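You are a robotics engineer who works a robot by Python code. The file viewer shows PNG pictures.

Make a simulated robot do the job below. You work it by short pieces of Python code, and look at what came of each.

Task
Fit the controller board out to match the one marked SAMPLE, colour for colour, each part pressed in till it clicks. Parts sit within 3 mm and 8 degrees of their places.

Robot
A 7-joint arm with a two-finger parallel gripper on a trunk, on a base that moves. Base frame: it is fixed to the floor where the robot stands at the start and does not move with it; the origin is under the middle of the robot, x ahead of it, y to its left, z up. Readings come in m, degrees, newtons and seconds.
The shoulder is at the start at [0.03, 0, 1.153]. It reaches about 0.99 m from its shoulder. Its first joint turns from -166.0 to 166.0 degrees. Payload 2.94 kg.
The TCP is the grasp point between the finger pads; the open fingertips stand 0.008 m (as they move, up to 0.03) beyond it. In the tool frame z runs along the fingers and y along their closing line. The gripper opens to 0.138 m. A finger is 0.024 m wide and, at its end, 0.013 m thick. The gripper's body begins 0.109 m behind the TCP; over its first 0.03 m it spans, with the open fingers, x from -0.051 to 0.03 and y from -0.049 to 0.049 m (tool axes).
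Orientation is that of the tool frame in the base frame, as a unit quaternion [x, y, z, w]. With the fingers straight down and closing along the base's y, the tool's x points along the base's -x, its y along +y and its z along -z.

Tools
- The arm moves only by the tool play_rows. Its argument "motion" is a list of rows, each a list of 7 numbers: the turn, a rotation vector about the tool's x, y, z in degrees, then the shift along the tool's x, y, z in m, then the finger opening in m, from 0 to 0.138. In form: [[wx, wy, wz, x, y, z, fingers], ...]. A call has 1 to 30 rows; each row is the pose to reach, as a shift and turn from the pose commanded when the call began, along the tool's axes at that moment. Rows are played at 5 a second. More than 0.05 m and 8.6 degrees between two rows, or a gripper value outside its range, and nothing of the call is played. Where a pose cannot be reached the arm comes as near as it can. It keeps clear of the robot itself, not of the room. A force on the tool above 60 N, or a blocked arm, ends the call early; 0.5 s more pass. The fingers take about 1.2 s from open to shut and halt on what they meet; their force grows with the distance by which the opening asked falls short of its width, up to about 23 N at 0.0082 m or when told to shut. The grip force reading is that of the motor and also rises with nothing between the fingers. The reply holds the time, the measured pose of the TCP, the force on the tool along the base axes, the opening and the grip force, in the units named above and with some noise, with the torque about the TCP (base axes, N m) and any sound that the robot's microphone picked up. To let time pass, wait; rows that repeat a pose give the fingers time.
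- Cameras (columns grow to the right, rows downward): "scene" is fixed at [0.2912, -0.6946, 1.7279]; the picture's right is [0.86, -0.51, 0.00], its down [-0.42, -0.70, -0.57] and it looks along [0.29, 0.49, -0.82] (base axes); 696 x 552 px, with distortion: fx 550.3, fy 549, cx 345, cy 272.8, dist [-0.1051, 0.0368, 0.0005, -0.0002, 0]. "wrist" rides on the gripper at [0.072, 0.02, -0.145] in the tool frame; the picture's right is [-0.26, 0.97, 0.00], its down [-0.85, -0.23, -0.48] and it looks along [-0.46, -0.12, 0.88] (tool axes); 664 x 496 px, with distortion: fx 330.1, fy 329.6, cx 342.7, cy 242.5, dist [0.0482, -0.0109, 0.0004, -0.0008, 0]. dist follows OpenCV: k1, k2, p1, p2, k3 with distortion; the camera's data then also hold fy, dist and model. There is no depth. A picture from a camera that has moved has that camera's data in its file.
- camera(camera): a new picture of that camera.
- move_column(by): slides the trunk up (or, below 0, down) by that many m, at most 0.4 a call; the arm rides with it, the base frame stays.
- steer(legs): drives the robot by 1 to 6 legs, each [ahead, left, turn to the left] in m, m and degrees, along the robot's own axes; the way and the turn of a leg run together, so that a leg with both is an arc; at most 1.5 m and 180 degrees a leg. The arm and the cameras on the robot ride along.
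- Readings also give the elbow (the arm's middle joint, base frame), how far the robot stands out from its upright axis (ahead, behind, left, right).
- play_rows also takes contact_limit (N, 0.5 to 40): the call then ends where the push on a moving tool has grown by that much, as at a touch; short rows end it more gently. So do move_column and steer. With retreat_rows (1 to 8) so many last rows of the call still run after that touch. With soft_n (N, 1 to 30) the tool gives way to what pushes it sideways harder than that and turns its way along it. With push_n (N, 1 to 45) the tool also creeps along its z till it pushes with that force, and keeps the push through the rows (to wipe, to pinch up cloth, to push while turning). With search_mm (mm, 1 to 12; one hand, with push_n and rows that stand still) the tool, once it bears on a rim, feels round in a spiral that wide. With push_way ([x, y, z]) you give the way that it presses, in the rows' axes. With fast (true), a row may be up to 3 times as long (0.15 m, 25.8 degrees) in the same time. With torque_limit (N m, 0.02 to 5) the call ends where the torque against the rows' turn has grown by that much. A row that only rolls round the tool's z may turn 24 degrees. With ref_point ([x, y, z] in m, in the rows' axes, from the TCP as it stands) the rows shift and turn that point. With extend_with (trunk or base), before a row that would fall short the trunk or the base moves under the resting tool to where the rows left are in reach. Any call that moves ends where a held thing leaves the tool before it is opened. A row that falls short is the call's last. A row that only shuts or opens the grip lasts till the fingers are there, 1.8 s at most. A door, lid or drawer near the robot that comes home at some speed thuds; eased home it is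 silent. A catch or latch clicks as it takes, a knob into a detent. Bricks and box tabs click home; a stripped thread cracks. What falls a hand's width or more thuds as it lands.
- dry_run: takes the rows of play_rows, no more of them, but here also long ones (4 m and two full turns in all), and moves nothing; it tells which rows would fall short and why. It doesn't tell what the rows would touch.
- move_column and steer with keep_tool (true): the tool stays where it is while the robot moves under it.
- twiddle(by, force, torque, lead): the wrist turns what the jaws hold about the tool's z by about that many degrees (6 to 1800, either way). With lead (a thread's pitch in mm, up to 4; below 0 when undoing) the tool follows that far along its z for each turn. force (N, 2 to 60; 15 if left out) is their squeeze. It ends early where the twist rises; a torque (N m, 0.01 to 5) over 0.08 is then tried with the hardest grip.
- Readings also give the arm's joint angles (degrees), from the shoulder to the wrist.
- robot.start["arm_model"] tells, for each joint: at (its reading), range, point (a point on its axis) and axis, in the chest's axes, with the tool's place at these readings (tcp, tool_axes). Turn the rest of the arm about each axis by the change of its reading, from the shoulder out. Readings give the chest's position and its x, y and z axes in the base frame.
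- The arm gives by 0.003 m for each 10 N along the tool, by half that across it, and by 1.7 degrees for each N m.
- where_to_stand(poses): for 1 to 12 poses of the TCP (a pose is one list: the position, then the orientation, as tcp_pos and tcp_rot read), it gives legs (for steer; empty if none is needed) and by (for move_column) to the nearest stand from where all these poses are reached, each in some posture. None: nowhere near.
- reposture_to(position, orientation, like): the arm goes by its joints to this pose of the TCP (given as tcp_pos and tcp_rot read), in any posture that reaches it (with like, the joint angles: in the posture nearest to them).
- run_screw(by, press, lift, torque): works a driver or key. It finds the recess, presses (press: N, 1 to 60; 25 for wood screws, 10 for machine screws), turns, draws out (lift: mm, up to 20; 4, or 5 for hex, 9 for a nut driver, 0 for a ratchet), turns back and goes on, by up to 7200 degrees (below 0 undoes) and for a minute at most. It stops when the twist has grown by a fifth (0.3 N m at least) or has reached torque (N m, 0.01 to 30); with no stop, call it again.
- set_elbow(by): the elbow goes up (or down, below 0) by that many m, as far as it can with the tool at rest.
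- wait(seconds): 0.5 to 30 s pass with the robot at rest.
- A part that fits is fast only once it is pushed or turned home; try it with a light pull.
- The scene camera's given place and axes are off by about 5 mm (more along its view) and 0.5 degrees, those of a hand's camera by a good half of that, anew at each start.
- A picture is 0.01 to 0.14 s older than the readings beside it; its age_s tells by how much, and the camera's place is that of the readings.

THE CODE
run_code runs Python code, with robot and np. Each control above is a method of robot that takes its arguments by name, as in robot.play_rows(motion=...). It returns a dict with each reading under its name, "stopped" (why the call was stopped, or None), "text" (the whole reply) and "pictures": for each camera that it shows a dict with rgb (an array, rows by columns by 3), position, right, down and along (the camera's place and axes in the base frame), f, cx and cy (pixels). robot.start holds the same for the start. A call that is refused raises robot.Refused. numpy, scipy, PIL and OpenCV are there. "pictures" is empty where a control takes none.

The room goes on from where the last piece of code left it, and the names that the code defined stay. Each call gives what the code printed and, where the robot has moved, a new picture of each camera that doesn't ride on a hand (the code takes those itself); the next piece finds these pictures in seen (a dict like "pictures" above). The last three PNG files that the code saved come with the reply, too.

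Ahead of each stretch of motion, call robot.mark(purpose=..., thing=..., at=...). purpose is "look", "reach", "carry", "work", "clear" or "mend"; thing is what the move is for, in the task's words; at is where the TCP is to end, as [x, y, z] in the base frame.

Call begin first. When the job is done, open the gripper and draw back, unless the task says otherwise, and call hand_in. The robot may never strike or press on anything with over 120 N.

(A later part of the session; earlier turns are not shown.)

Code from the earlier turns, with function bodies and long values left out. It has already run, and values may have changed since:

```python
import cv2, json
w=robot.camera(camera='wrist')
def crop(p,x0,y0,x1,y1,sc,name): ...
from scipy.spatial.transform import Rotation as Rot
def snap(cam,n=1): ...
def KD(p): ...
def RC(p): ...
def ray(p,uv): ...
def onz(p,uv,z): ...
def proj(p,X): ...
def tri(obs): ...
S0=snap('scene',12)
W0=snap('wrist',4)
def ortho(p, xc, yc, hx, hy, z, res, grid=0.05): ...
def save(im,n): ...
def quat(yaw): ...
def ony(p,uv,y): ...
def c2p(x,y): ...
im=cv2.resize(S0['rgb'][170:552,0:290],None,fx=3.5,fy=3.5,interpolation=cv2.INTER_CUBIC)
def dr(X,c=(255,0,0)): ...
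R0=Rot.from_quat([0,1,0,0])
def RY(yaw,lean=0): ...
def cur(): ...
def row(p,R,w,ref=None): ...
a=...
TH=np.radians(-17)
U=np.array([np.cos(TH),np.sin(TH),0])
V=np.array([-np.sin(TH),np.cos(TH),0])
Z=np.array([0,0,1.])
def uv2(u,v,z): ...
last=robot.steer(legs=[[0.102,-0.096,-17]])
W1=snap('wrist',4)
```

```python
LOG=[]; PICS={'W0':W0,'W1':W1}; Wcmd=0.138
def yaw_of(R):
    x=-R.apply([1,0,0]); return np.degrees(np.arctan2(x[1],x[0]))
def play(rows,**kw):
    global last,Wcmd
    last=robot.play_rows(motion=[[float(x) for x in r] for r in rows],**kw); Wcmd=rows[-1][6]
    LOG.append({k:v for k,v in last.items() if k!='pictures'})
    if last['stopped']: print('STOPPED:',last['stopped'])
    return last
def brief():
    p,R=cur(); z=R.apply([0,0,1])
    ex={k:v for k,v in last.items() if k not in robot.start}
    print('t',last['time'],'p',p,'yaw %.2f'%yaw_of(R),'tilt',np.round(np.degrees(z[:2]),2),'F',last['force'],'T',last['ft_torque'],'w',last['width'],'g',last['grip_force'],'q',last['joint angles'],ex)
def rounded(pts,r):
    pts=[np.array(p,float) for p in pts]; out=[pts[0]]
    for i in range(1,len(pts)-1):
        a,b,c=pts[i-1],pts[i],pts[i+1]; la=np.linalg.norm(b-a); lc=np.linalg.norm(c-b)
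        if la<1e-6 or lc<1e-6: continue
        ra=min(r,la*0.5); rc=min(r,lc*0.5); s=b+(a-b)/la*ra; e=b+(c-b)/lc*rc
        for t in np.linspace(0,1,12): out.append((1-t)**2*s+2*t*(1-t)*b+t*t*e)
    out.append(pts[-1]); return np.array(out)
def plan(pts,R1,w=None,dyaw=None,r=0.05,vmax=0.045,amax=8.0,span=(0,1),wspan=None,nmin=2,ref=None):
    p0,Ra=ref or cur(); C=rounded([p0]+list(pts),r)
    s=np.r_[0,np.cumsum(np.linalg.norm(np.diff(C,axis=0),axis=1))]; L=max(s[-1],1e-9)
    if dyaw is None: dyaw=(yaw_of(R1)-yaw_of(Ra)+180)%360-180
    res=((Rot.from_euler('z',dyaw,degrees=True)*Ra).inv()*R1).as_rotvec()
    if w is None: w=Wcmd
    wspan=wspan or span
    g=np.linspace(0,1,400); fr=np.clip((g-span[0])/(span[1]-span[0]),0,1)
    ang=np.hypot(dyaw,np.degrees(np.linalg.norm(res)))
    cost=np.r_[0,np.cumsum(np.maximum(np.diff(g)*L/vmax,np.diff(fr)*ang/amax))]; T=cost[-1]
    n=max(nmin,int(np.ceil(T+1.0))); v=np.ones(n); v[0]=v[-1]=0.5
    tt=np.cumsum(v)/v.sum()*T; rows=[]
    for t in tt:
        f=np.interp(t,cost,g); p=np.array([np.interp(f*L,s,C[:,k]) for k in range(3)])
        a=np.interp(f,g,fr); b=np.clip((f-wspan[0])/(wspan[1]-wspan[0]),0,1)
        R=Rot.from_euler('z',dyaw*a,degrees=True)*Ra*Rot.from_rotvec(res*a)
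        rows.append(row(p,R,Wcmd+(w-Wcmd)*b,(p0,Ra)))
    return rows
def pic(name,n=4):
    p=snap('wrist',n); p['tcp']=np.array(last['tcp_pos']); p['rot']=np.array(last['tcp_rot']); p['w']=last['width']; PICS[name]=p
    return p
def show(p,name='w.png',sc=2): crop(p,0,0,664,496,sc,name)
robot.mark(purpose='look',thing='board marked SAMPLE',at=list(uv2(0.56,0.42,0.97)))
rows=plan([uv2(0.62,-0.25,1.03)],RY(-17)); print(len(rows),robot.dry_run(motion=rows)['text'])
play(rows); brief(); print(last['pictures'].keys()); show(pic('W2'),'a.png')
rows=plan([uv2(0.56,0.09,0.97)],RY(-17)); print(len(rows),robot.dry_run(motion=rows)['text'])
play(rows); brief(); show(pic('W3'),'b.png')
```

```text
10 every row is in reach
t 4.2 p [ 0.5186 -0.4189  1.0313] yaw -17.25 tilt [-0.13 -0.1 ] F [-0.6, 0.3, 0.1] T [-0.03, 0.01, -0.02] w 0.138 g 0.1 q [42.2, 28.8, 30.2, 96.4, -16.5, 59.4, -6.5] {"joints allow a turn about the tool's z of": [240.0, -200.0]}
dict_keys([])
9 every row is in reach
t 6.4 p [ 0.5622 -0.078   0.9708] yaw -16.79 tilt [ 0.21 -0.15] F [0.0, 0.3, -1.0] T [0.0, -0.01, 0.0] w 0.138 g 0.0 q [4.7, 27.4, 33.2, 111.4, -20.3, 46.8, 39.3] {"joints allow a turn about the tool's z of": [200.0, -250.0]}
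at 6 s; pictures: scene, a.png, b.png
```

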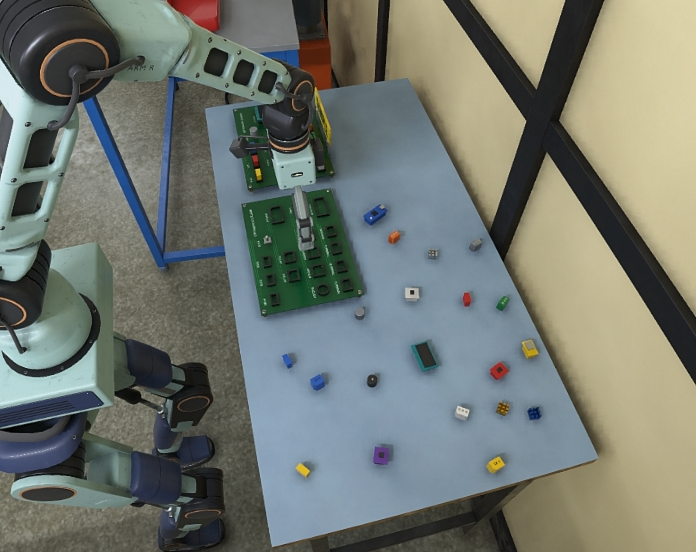

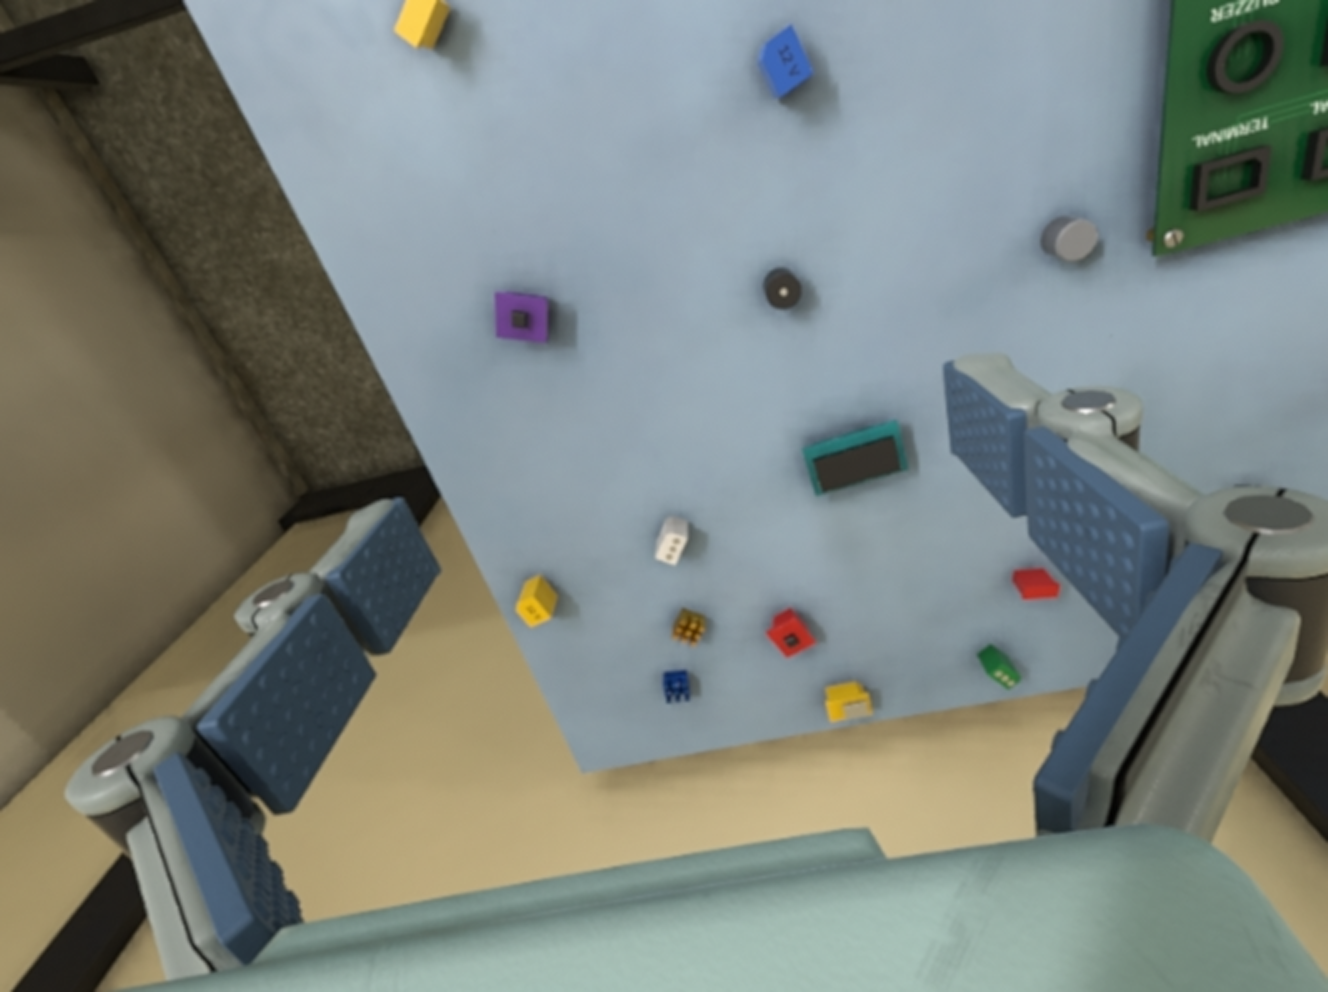

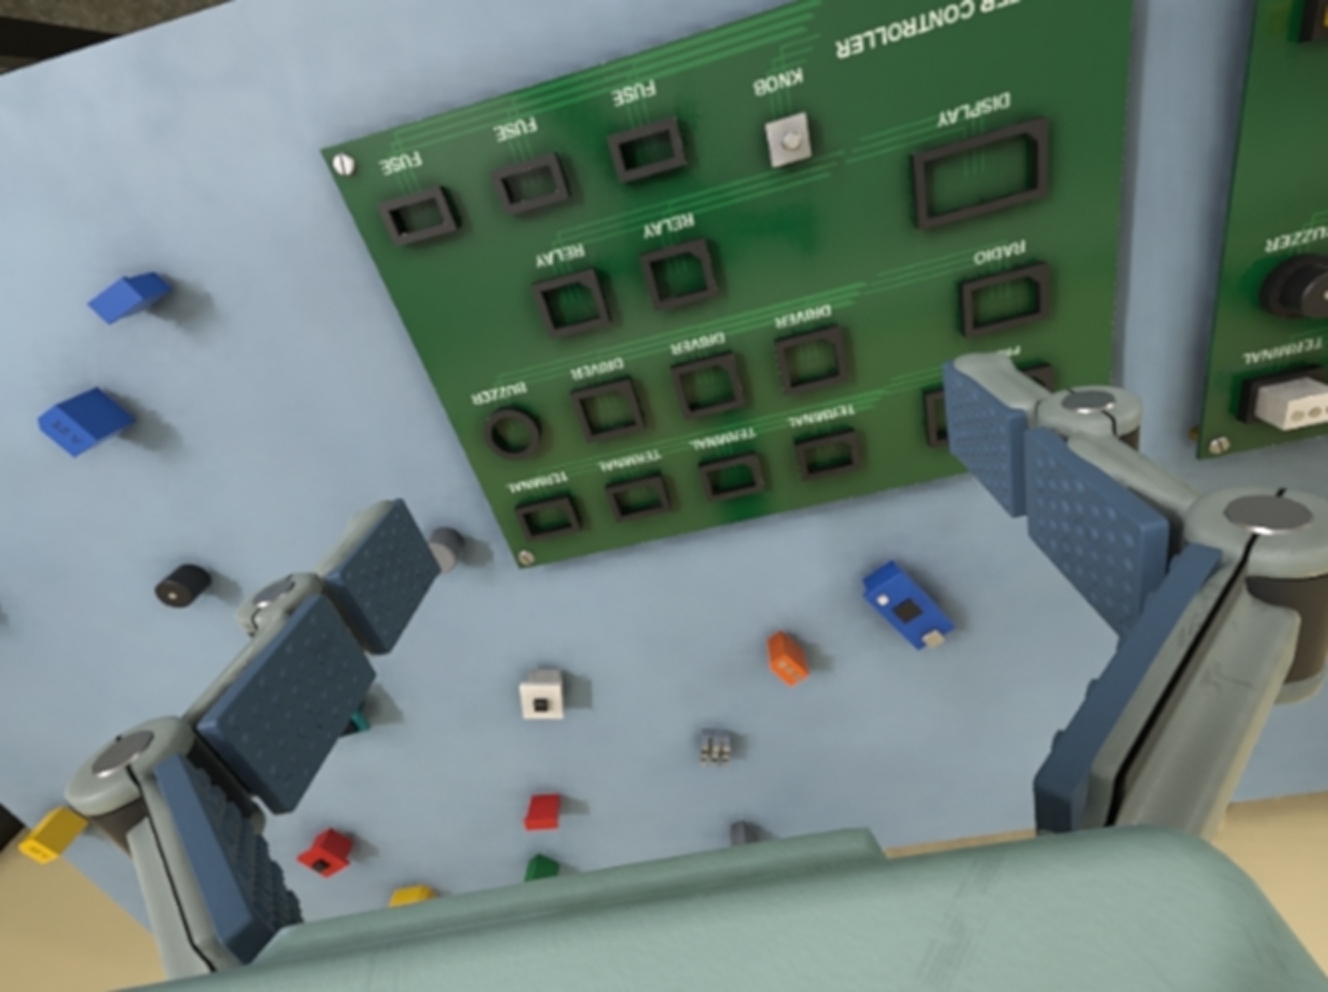

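```python
PICS['S1']=snap('scene',4); pic('W3',8)
rows=plan([uv2(0.56,0.40,0.98)],RY(-50)); print(len(rows),robot.dry_run(motion=rows)['text'])
play(rows); brief(); show(pic('W4',8),'a.png')
crop(PICS['W3'],150,20,570,290,3.5,'b.png')
```

```text
8 every row is in reach
t 8.5 p [0.6498 0.2159 0.9803] yaw -49.70 tilt [-0.42  0.19] F [0.2, 0.0, 0.5] T [0.01, 0.02, 0.0] w 0.138 g 0.1 q [-36.6, 52.0, 24.5, 63.6, -20.1, 68.5, 92.6] {"joints allow a turn about the tool's z of": [100.0, -280.0]}
at 8 s; pictures: scene, a.png, b.png
```

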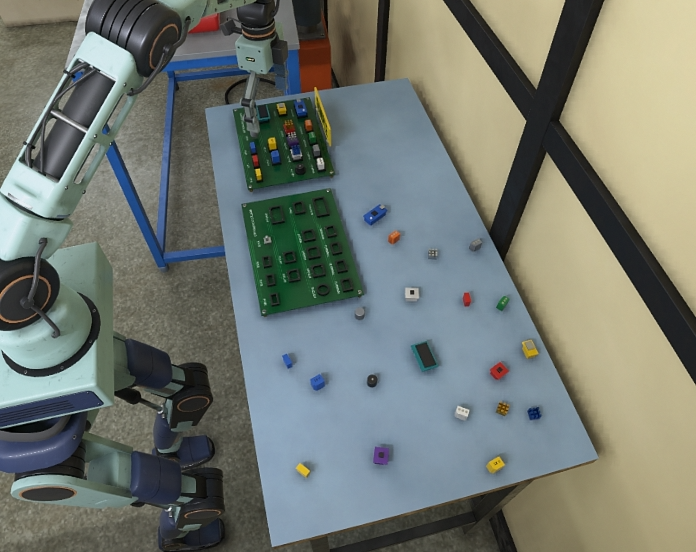

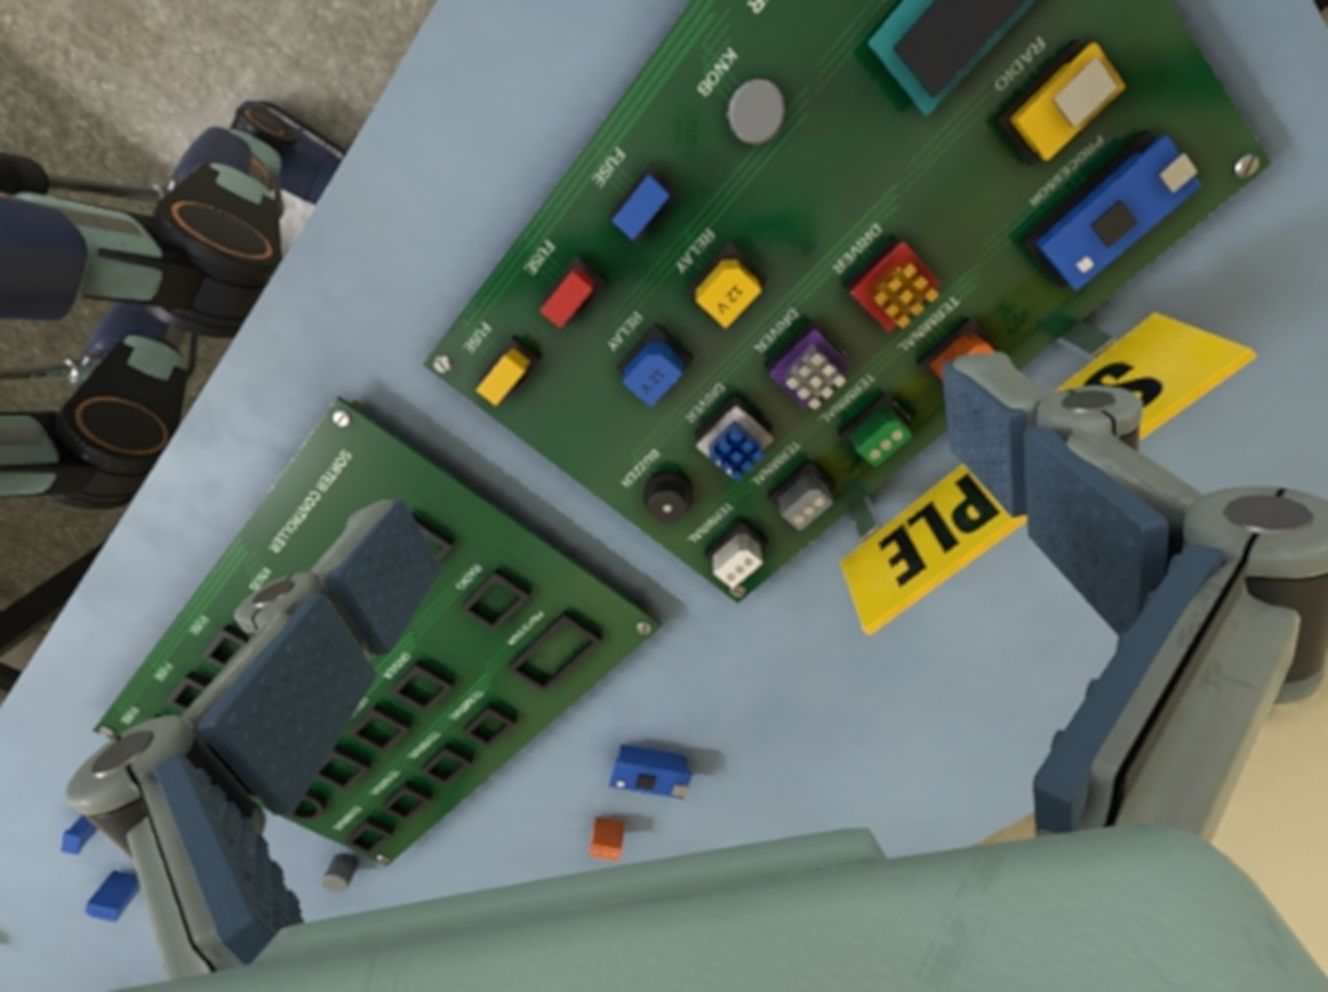

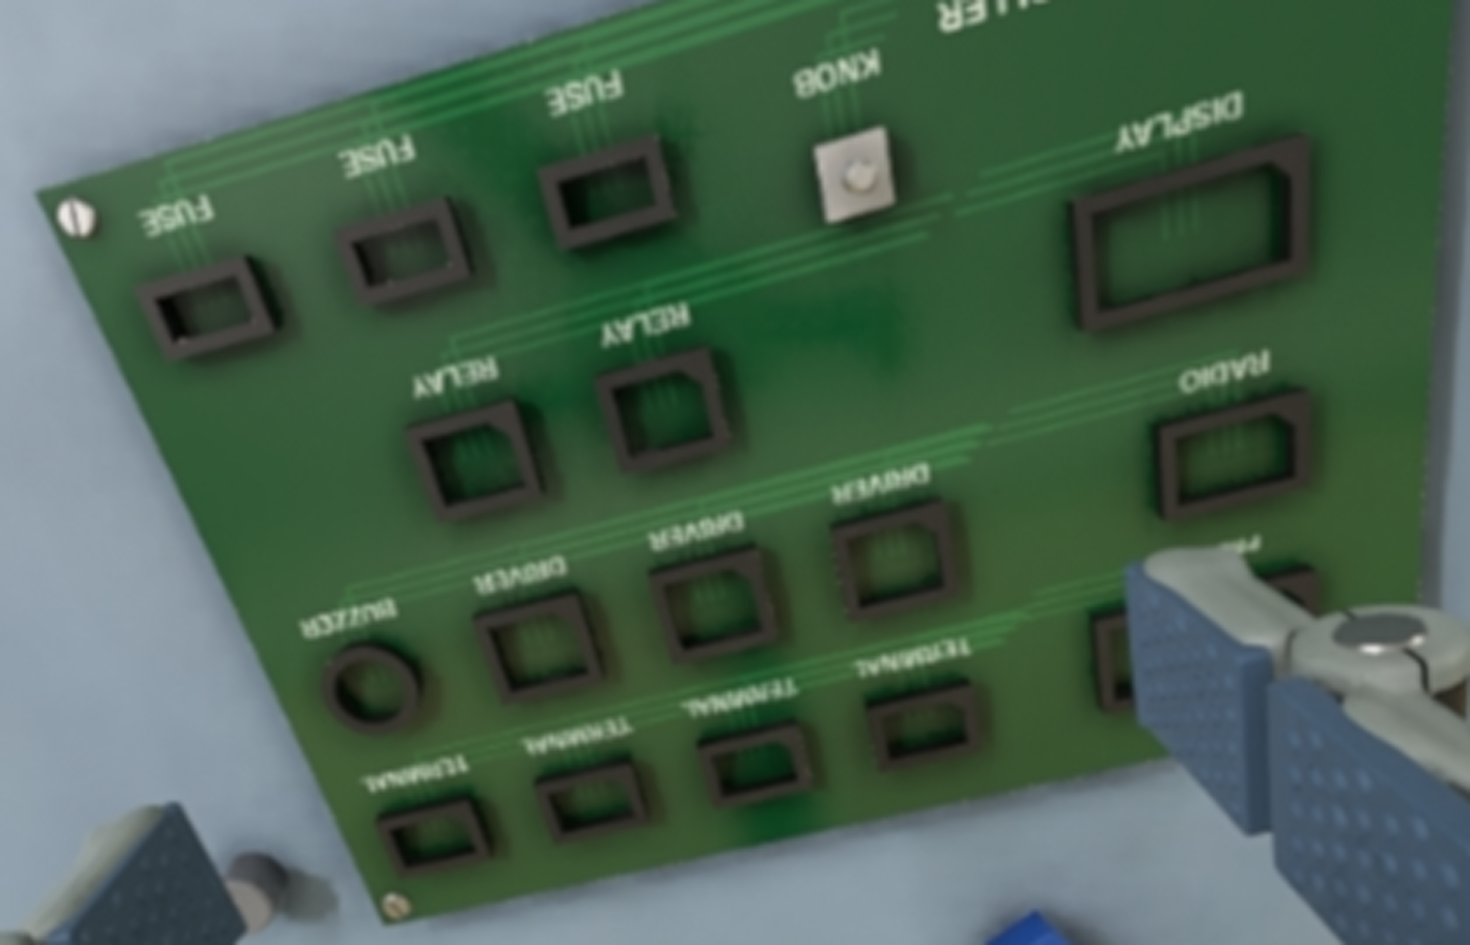

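```python
W4=pic('W4',16); W3=PICS['W3']; W2=PICS['W2']
def zoom(p,x0,y0,x1,y1,sc,gam=1.0,ticks=10,sharp=0):
    im=p['rgbf']
    if sharp: im=im+sharp*(im-cv2.GaussianBlur(im,(0,0),1.3))
    M=np.array([[sc,0,-x0*sc],[0,sc,-y0*sc]],float)   # out = (pix - x0)*sc
    c=cv2.warpAffine(im,M,(int((x1-x0)*sc),int((y1-y0)*sc)),flags=cv2.INTER_CUBIC)
    c=(255*(np.clip(c,0,255)/255)**gam).astype(np.uint8)
    if ticks:
        for x in range(int(np.ceil(x0/ticks))*ticks,int(x1),ticks):
            X=int((x-x0)*sc); cv2.line(c,(X,0),(X,6),(255,255,0),1); cv2.putText(c,str(x),(X-10,16),0,.33,(255,255,0),1)
        for y in range(int(np.ceil(y0/ticks))*ticks,int(y1),ticks):
            Y=int((y-y0)*sc); cv2.line(c,(0,Y),(6,Y),(255,255,0),1); cv2.putText(c,str(y),(8,Y+4),0,.33,(255,255,0),1)
    return c
save(zoom(W4,300,110,510,305,6.5,0.75,sharp=1),'a.png')
save(zoom(W4,420,0,640,160,6,0.75,sharp=1),'b.png')
save(zoom(W4,200,20,410,215,6,0.75,sharp=1),'c.png')
```

```text
at 8 s; pictures: a.png, b.png, c.png
```

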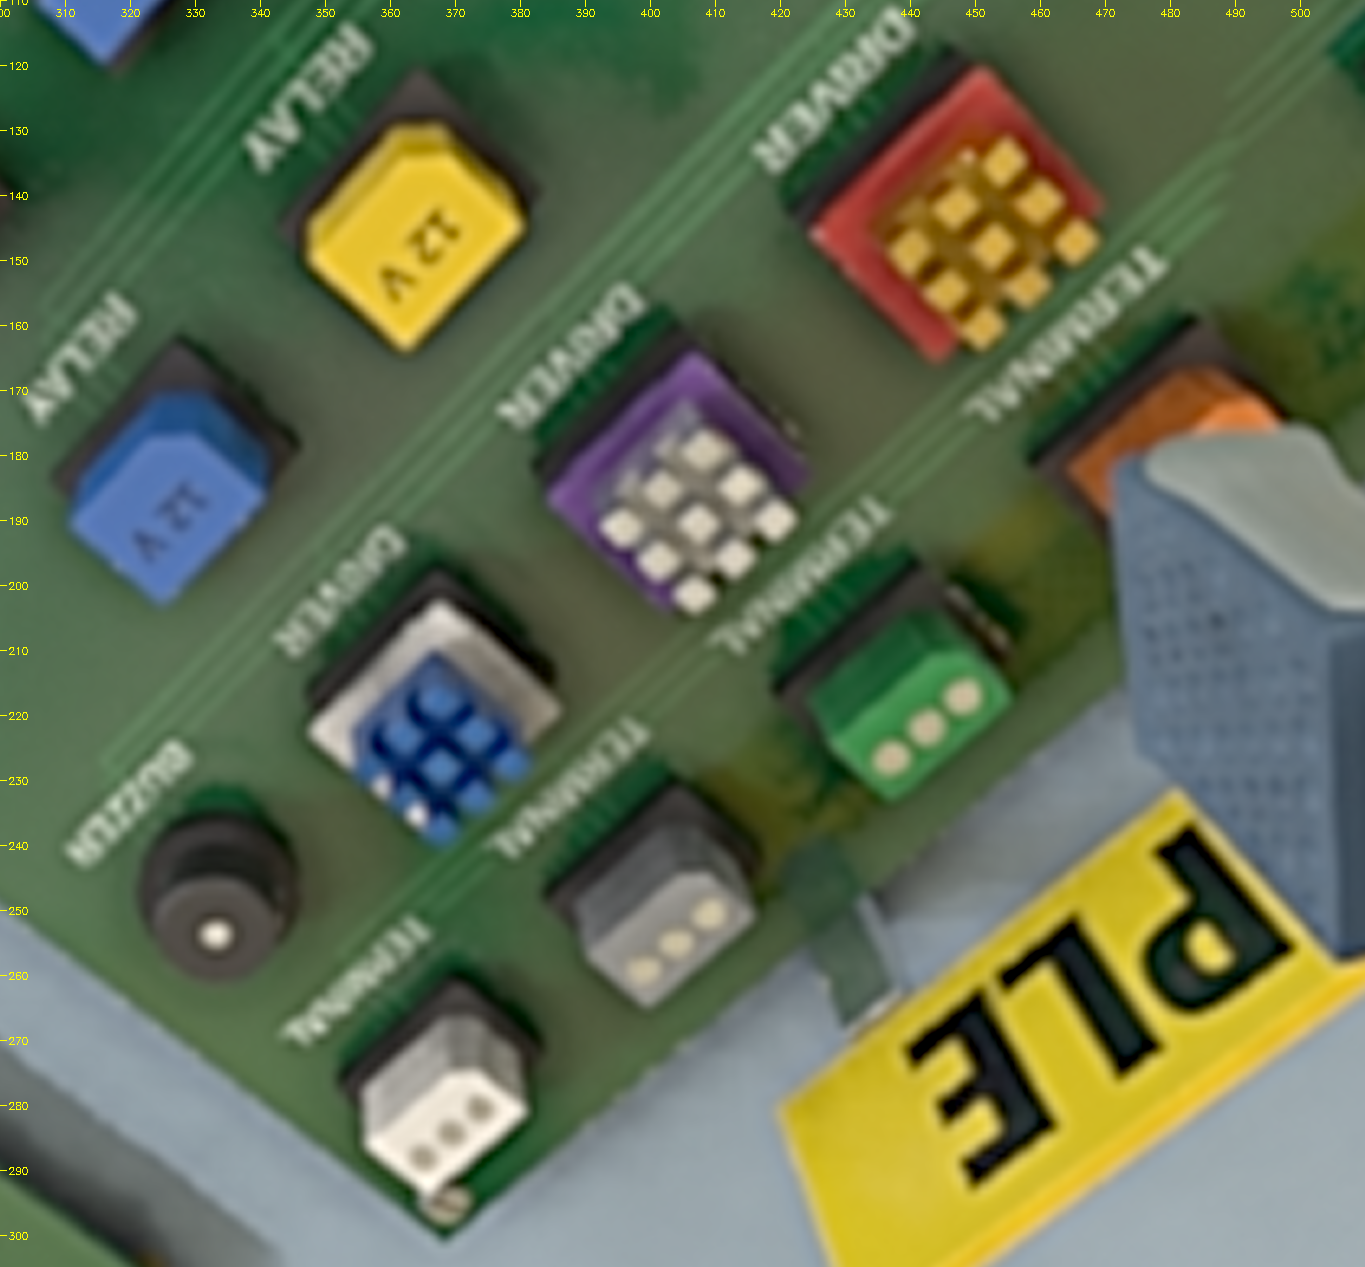

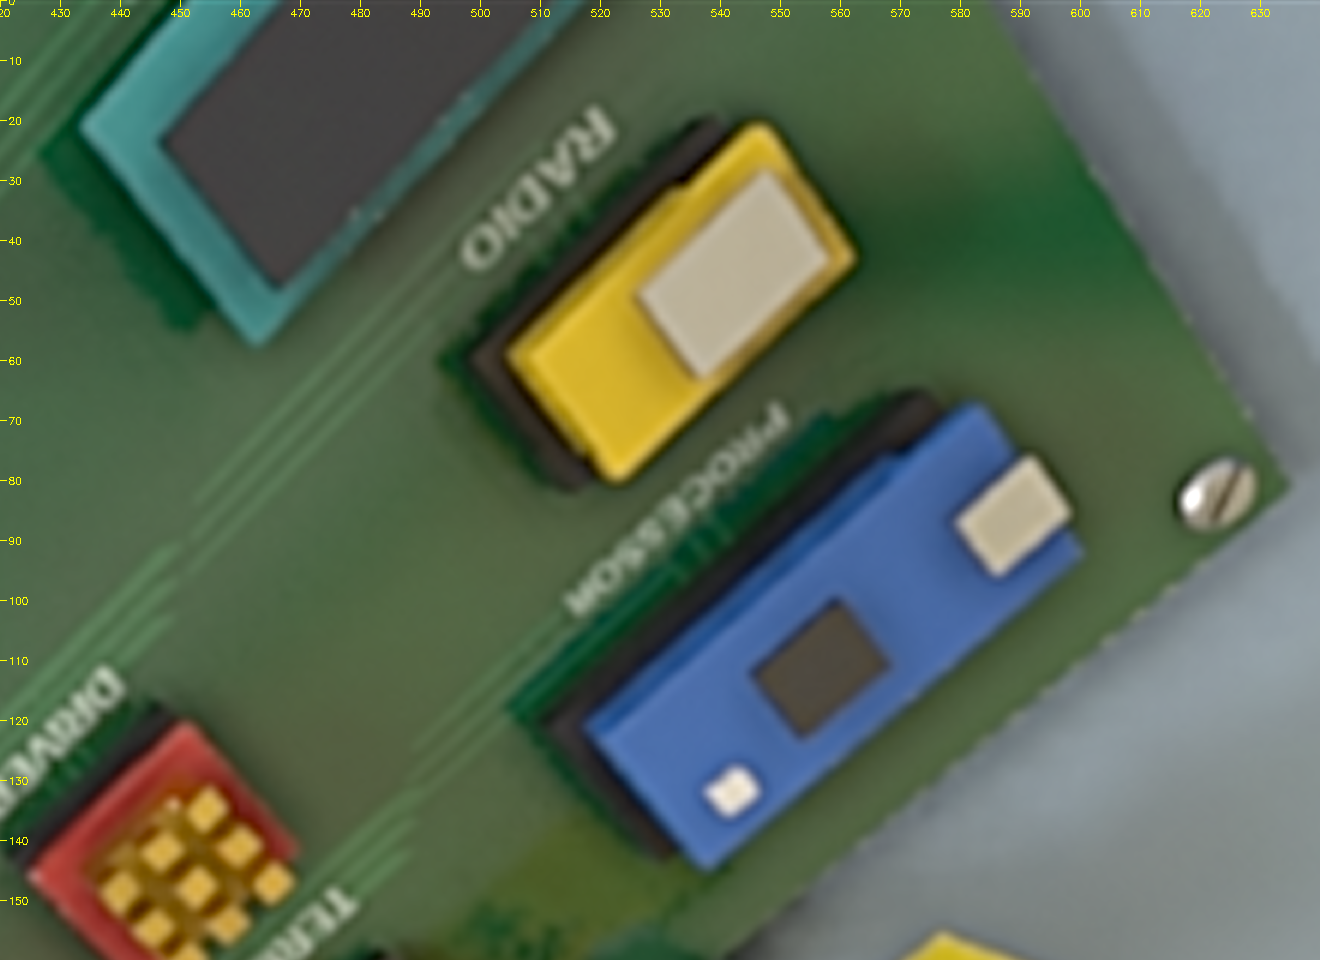

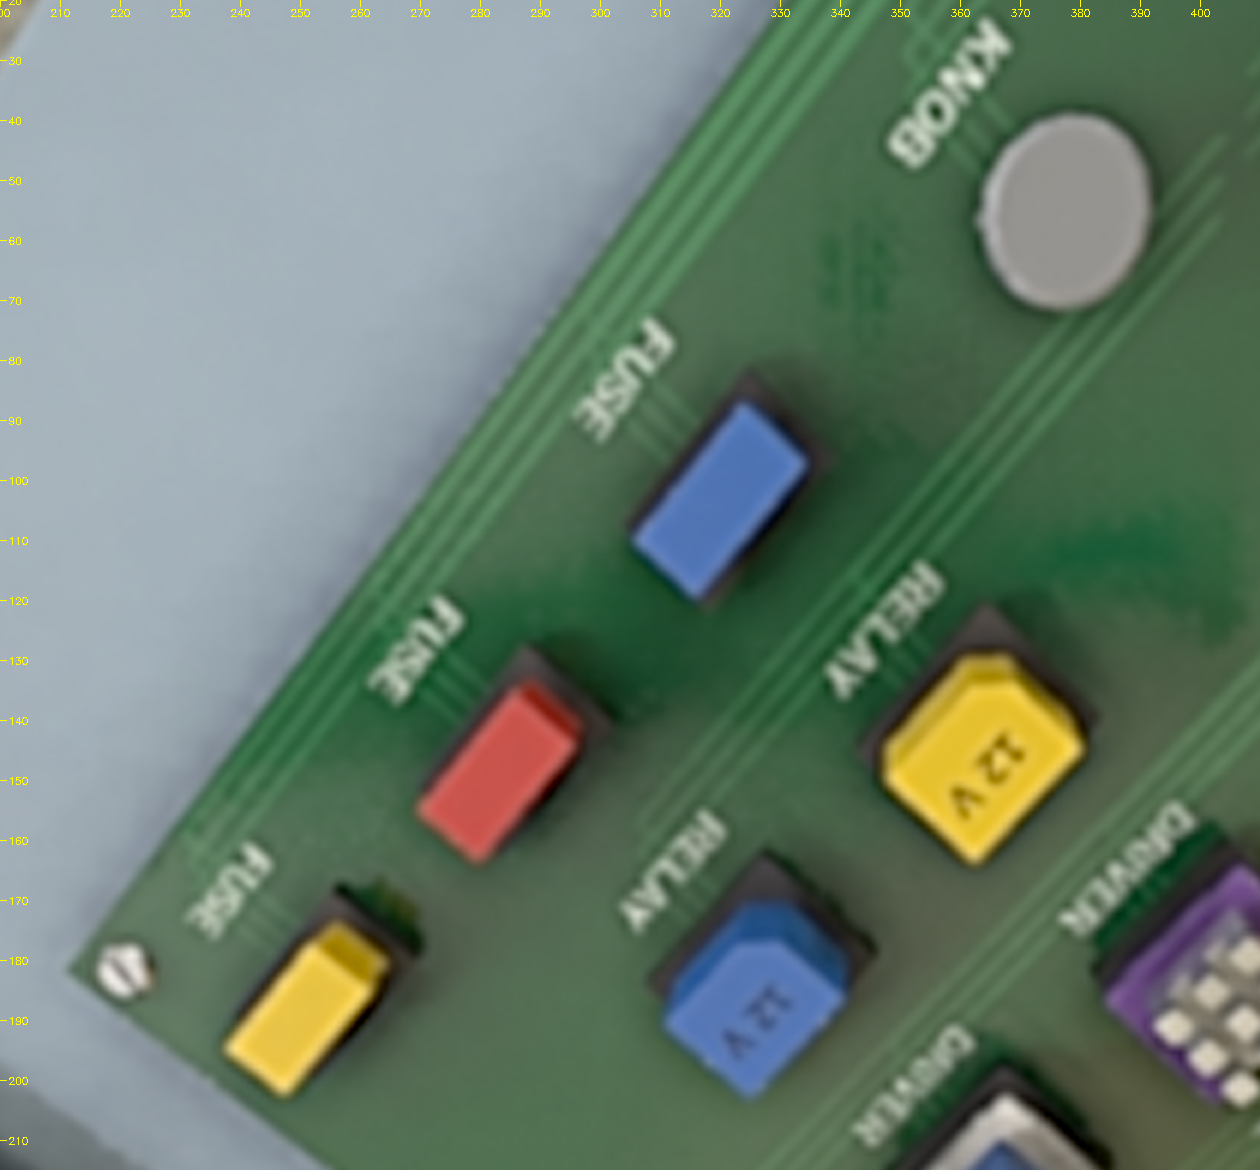

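```python
AM=robot.start['arm_model']
def fk(rd):
    q=np.array(rd['joint angles'])-np.array(AM['at']); p=np.array(AM['tcp']); R=Rot.from_matrix(np.array(AM['tool_axes']).T)
    for i in range(6,-1,-1):
        a=np.array(AM['axis'][i]); a/=np.linalg.norm(a); r=Rot.from_rotvec(a*np.radians(q[i])); c=np.array(AM['point'][i])
        p=c+r.apply(p-c); R=r*R
    C=Rot.from_matrix(np.array(rd['chest axes']).T)
    return np.array(rd['chest position'])+C.apply(p),C*R
for n,rd in zip(['W0','W2','W3','W4'],[robot.start]+LOG):
    p=PICS[n]; R=Rot.from_quat(rd['tcp_rot']); pf,Rf=fk(rd)
    print(n,R.inv().apply(p['position']-rd['tcp_pos']),(R.inv()*Rot.from_matrix(RC(p))).as_rotvec(degrees=True),'fk',Rf.inv().apply(p['position']-pf),(Rf.inv()*Rot.from_matrix(RC(p))).as_rotvec(degrees=True))
print(repr(W4['position'].tolist()))
save(zoom(W2,235,120,470,370,5.5,0.75,sharp=1),'a.png')
save(zoom(S0,360,275,550,480,6.5,0.75,sharp=1),'b.png')
save(zoom(W3,130,270,490,460,4,0.75,sharp=1),'c.png')
```

```text
W0 [ 0.0724  0.0208 -0.1449] [-19.8541 -26.0807 102.8264] fk [ 0.0721  0.0214 -0.1463] [-19.8202 -26.0883 102.8188]
W2 [ 0.0719  0.0195 -0.1461] [-19.8349 -25.9942 102.6801] fk [ 0.0723  0.0208 -0.1463] [-19.8534 -26.1002 102.7204]
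W3 [ 0.0707  0.0184 -0.1471] [-19.9567 -25.9056 102.7204] fk [ 0.0716  0.0199 -0.1464] [-19.9271 -26.0395 102.6755]
W4 [ 0.074   0.0217 -0.1449] [-20.0685 -25.9051 102.8584] fk [ 0.074   0.0217 -0.1462] [-20.0731 -25.9621 102.7927]
[0.6195000000000002, 0.28589999999999993, 1.1257]
at 8 s; pictures: a.png, b.png, c.png
```

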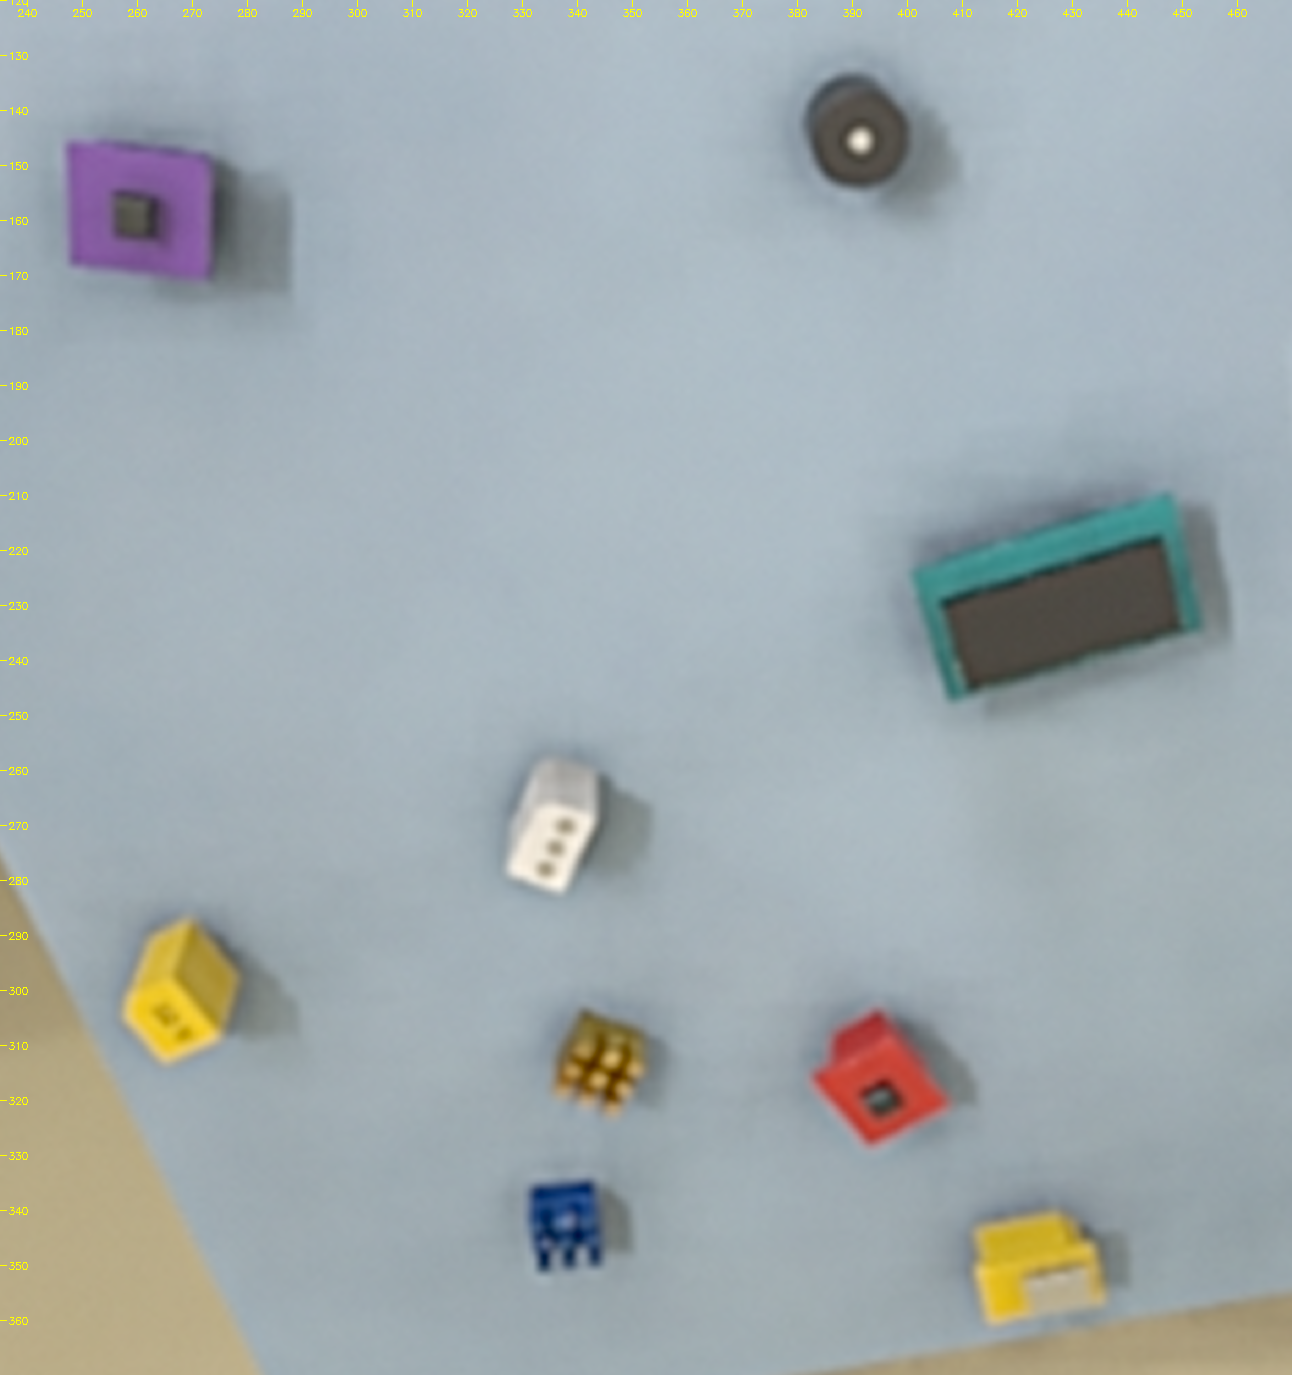

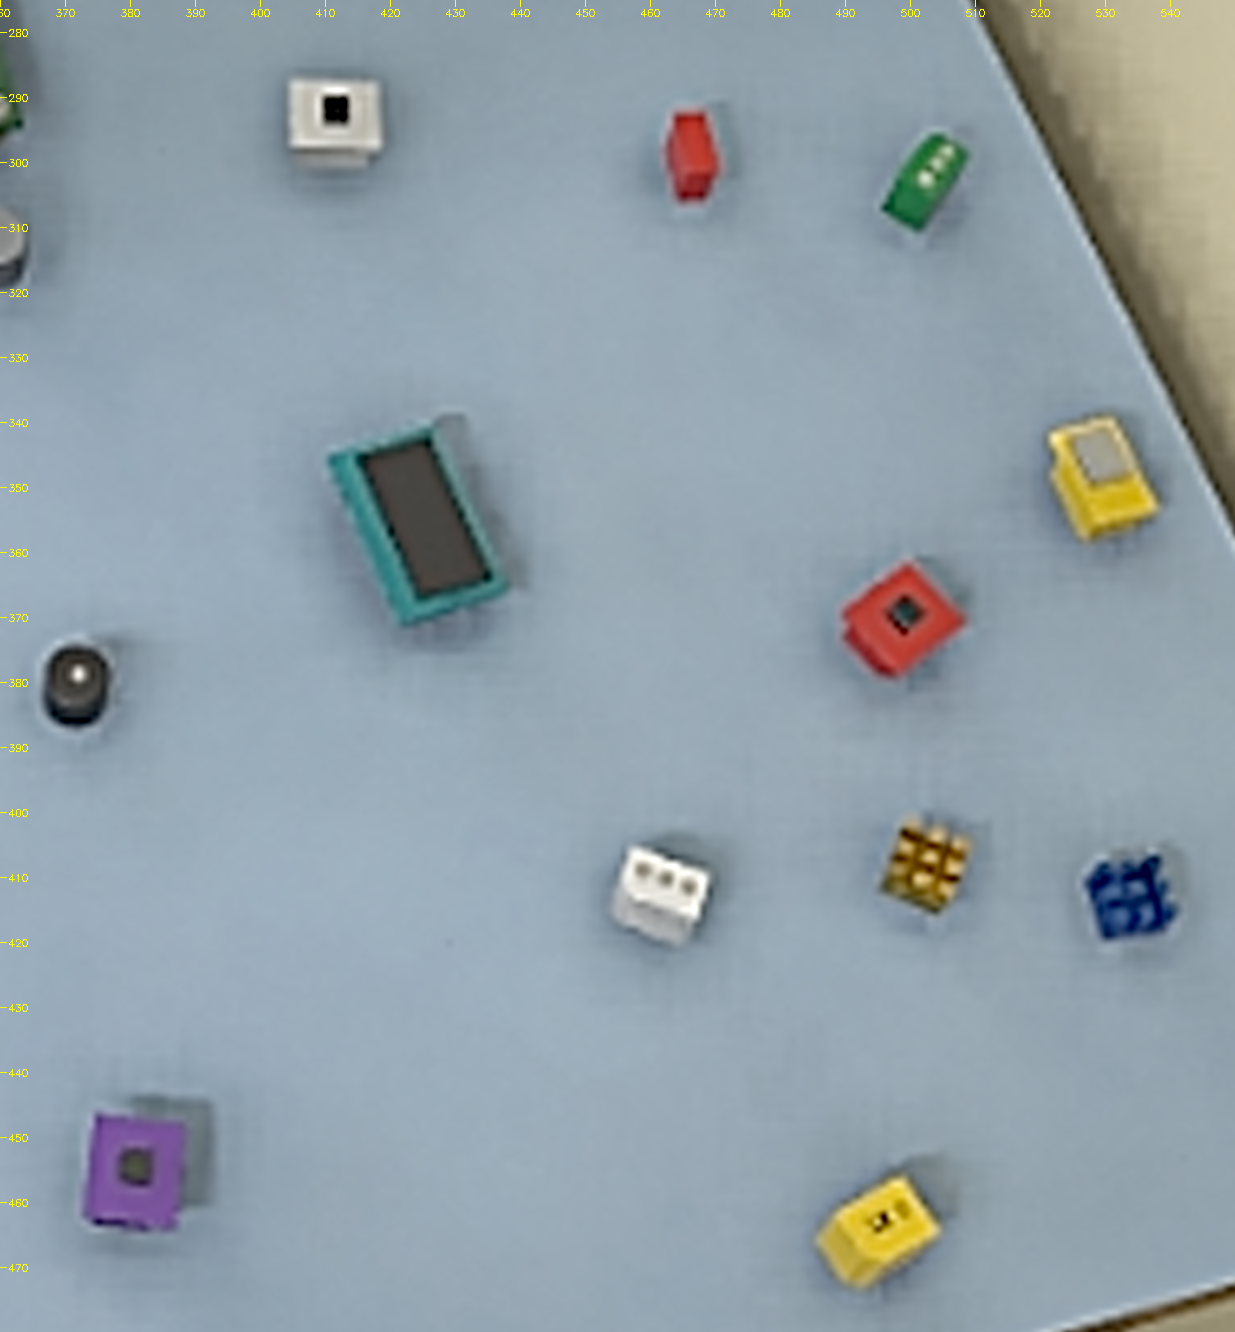

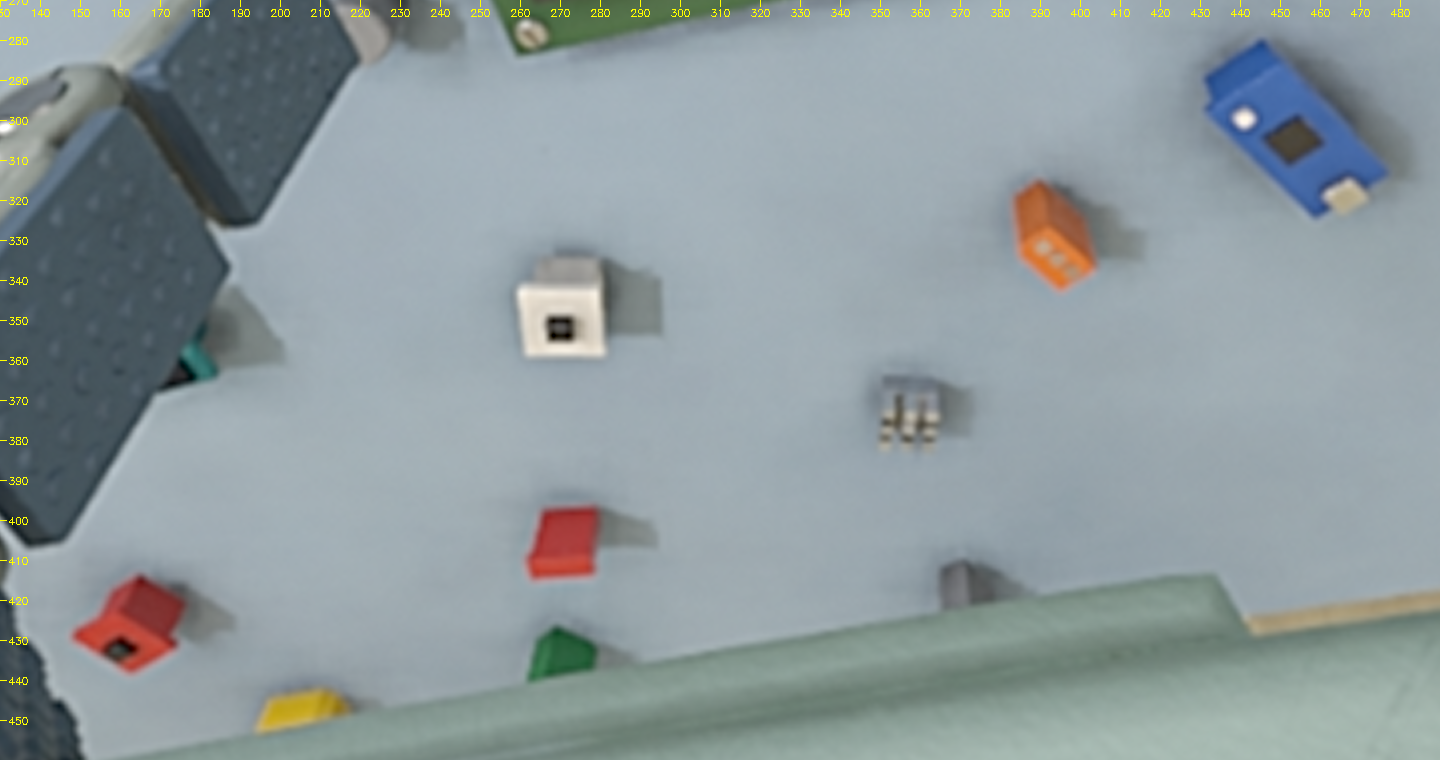

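```python
for i in range(3):
    rd=robot.wait(seconds=0.5); p=snap('wrist',1); R=Rot.from_quat(rd['tcp_rot'])
    sh=cv2.phaseCorrelate(W4['rgbf'][20:170,230:600].mean(2).astype(float),p['rgbf'][20:170,230:600].mean(2).astype(float))[0]
    print(rd['time'],rd['tcp_pos'],rd['tcp_rot'],rd['joint angles'],rd['chest position'],p['position'],p['along'],R.inv().apply(p['position']-rd['tcp_pos']),np.round(sh,2))
last=rd
print(W4['position'],W4['along'],LOG[-1]['tcp_rot'],LOG[-1]['chest position'],LOG[-1]['chest axes'],rd['chest axes'])
```

```text
9.0 [0.6498, 0.2157, 0.9806] [0.419, 0.908, 0.003, -0.004] [-36.4, 51.7, 24.6, 64.0, -20.1, 68.2, 92.5] [0.0875, -0.1118, 1.153] [0.6186 0.2834 1.1263] [ 0.1994 -0.4238 -0.8835] [ 0.0732  0.0205 -0.1449] [-0.12 -0.05]
9.5 [0.6498, 0.2156, 0.9806] [0.419, 0.908, 0.003, -0.004] [-36.4, 51.7, 24.6, 64.0, -20.1, 68.2, 92.4] [0.0875, -0.1118, 1.153] [0.6186 0.2833 1.1263] [ 0.1995 -0.4238 -0.8835] [ 0.0732  0.0205 -0.1449] [-0.1  -0.12]
10.0 [0.6498, 0.2156, 0.9806] [0.419, 0.908, 0.003, -0.004] [-36.4, 51.7, 24.6, 64.0, -20.1, 68.2, 92.4] [0.0875, -0.1118, 1.153] [0.6186 0.2833 1.1263] [ 0.1994 -0.4238 -0.8835] [ 0.0732  0.0205 -0.1449] [-0.07 -0.12]
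[0.6195 0.2859 1.1257] [ 0.1979 -0.4269 -0.8824] [0.42, 0.907, 0.0, -0.004] [0.0875, -0.1119, 1.153] [[0.9557, -0.2944, 0.0], [0.2944, 0.9557, 0.0001], [0.0, -0.0001, 1.0]] [[0.9557, -0.2943, 0.0], [0.2943, 0.9557, 0.0], [0.0, 0.0, 1.0]]
at 10 s; pictures: scene
```

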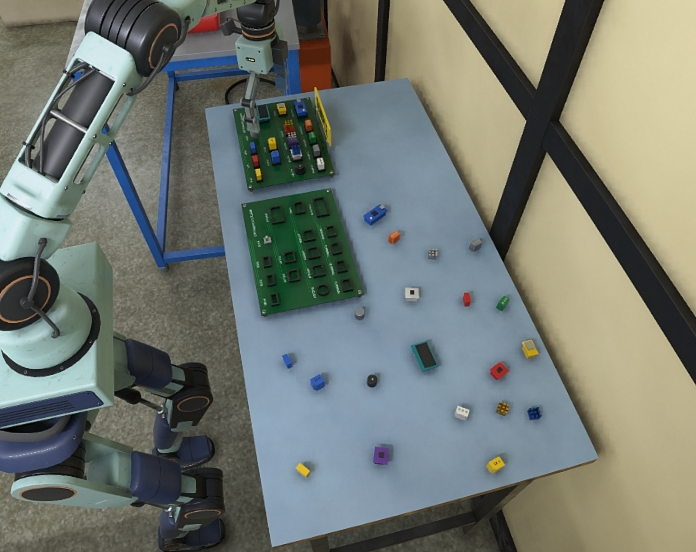

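```python
W4a=W4; W4=pic('W4',12)
g=lambda p:cv2.cvtColor(p['rgb'],cv2.COLOR_RGB2GRAY)
pts=cv2.goodFeaturesToTrack(g(W4a)[:170],12,0.05,25)
n,st,_=cv2.calcOpticalFlowPyrLK(g(W4a),g(W4),pts,None)
pred=proj(W4,onz(W4a,pts[:,0],0.845))
print(np.c_[pts[:,0],(n-pts)[:,0],pred-pts[:,0]]); print(W4a['age_s'],W4['age_s'])
pf,Rf=fk(last); print(Rf.inv().apply(W4['position']-pf),(Rf.inv()*Rot.from_matrix(RC(W4))).as_rotvec(degrees=True))
print({k:v for k,v in robot.start['pictures'].items() if k!='scene'}.keys())
```

```text
[[619.      84.      -1.7175   0.4487   1.3814  -1.365 ]
 [141.      96.      -1.4783   0.0912   1.3258  -2.2896]
 [ 85.      94.      -1.7279  -0.0436   1.1192  -2.4236]
 [363.      33.      -0.3198  -0.1115   1.9971  -2.0375]
 [539.     132.      -1.0935   0.0225   1.4597  -1.4255]
 [171.      76.      -1.0662   0.3246   1.5212  -2.3175]
 [377.       5.      -0.3642   0.115    2.1122  -2.0784]
 [362.     162.      -0.3643  -0.2993   1.4612  -1.5969]
 [267.     135.      -0.3981  -0.362    1.4639  -1.8605]
 [592.      77.      -1.4934   0.3074   1.4963  -1.4309]
 [344.     130.      -0.4017  -0.2455   1.582   -1.7487]
 [114.      64.      -1.6781  -0.0299   1.3954  -2.5074]]
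0.022 0.024
[ 0.0729  0.0204 -0.1456] [-19.9114 -25.9862 102.8556]
dict_keys(['wrist'])
at 10 s; pictures: none, as the robot has not moved
```

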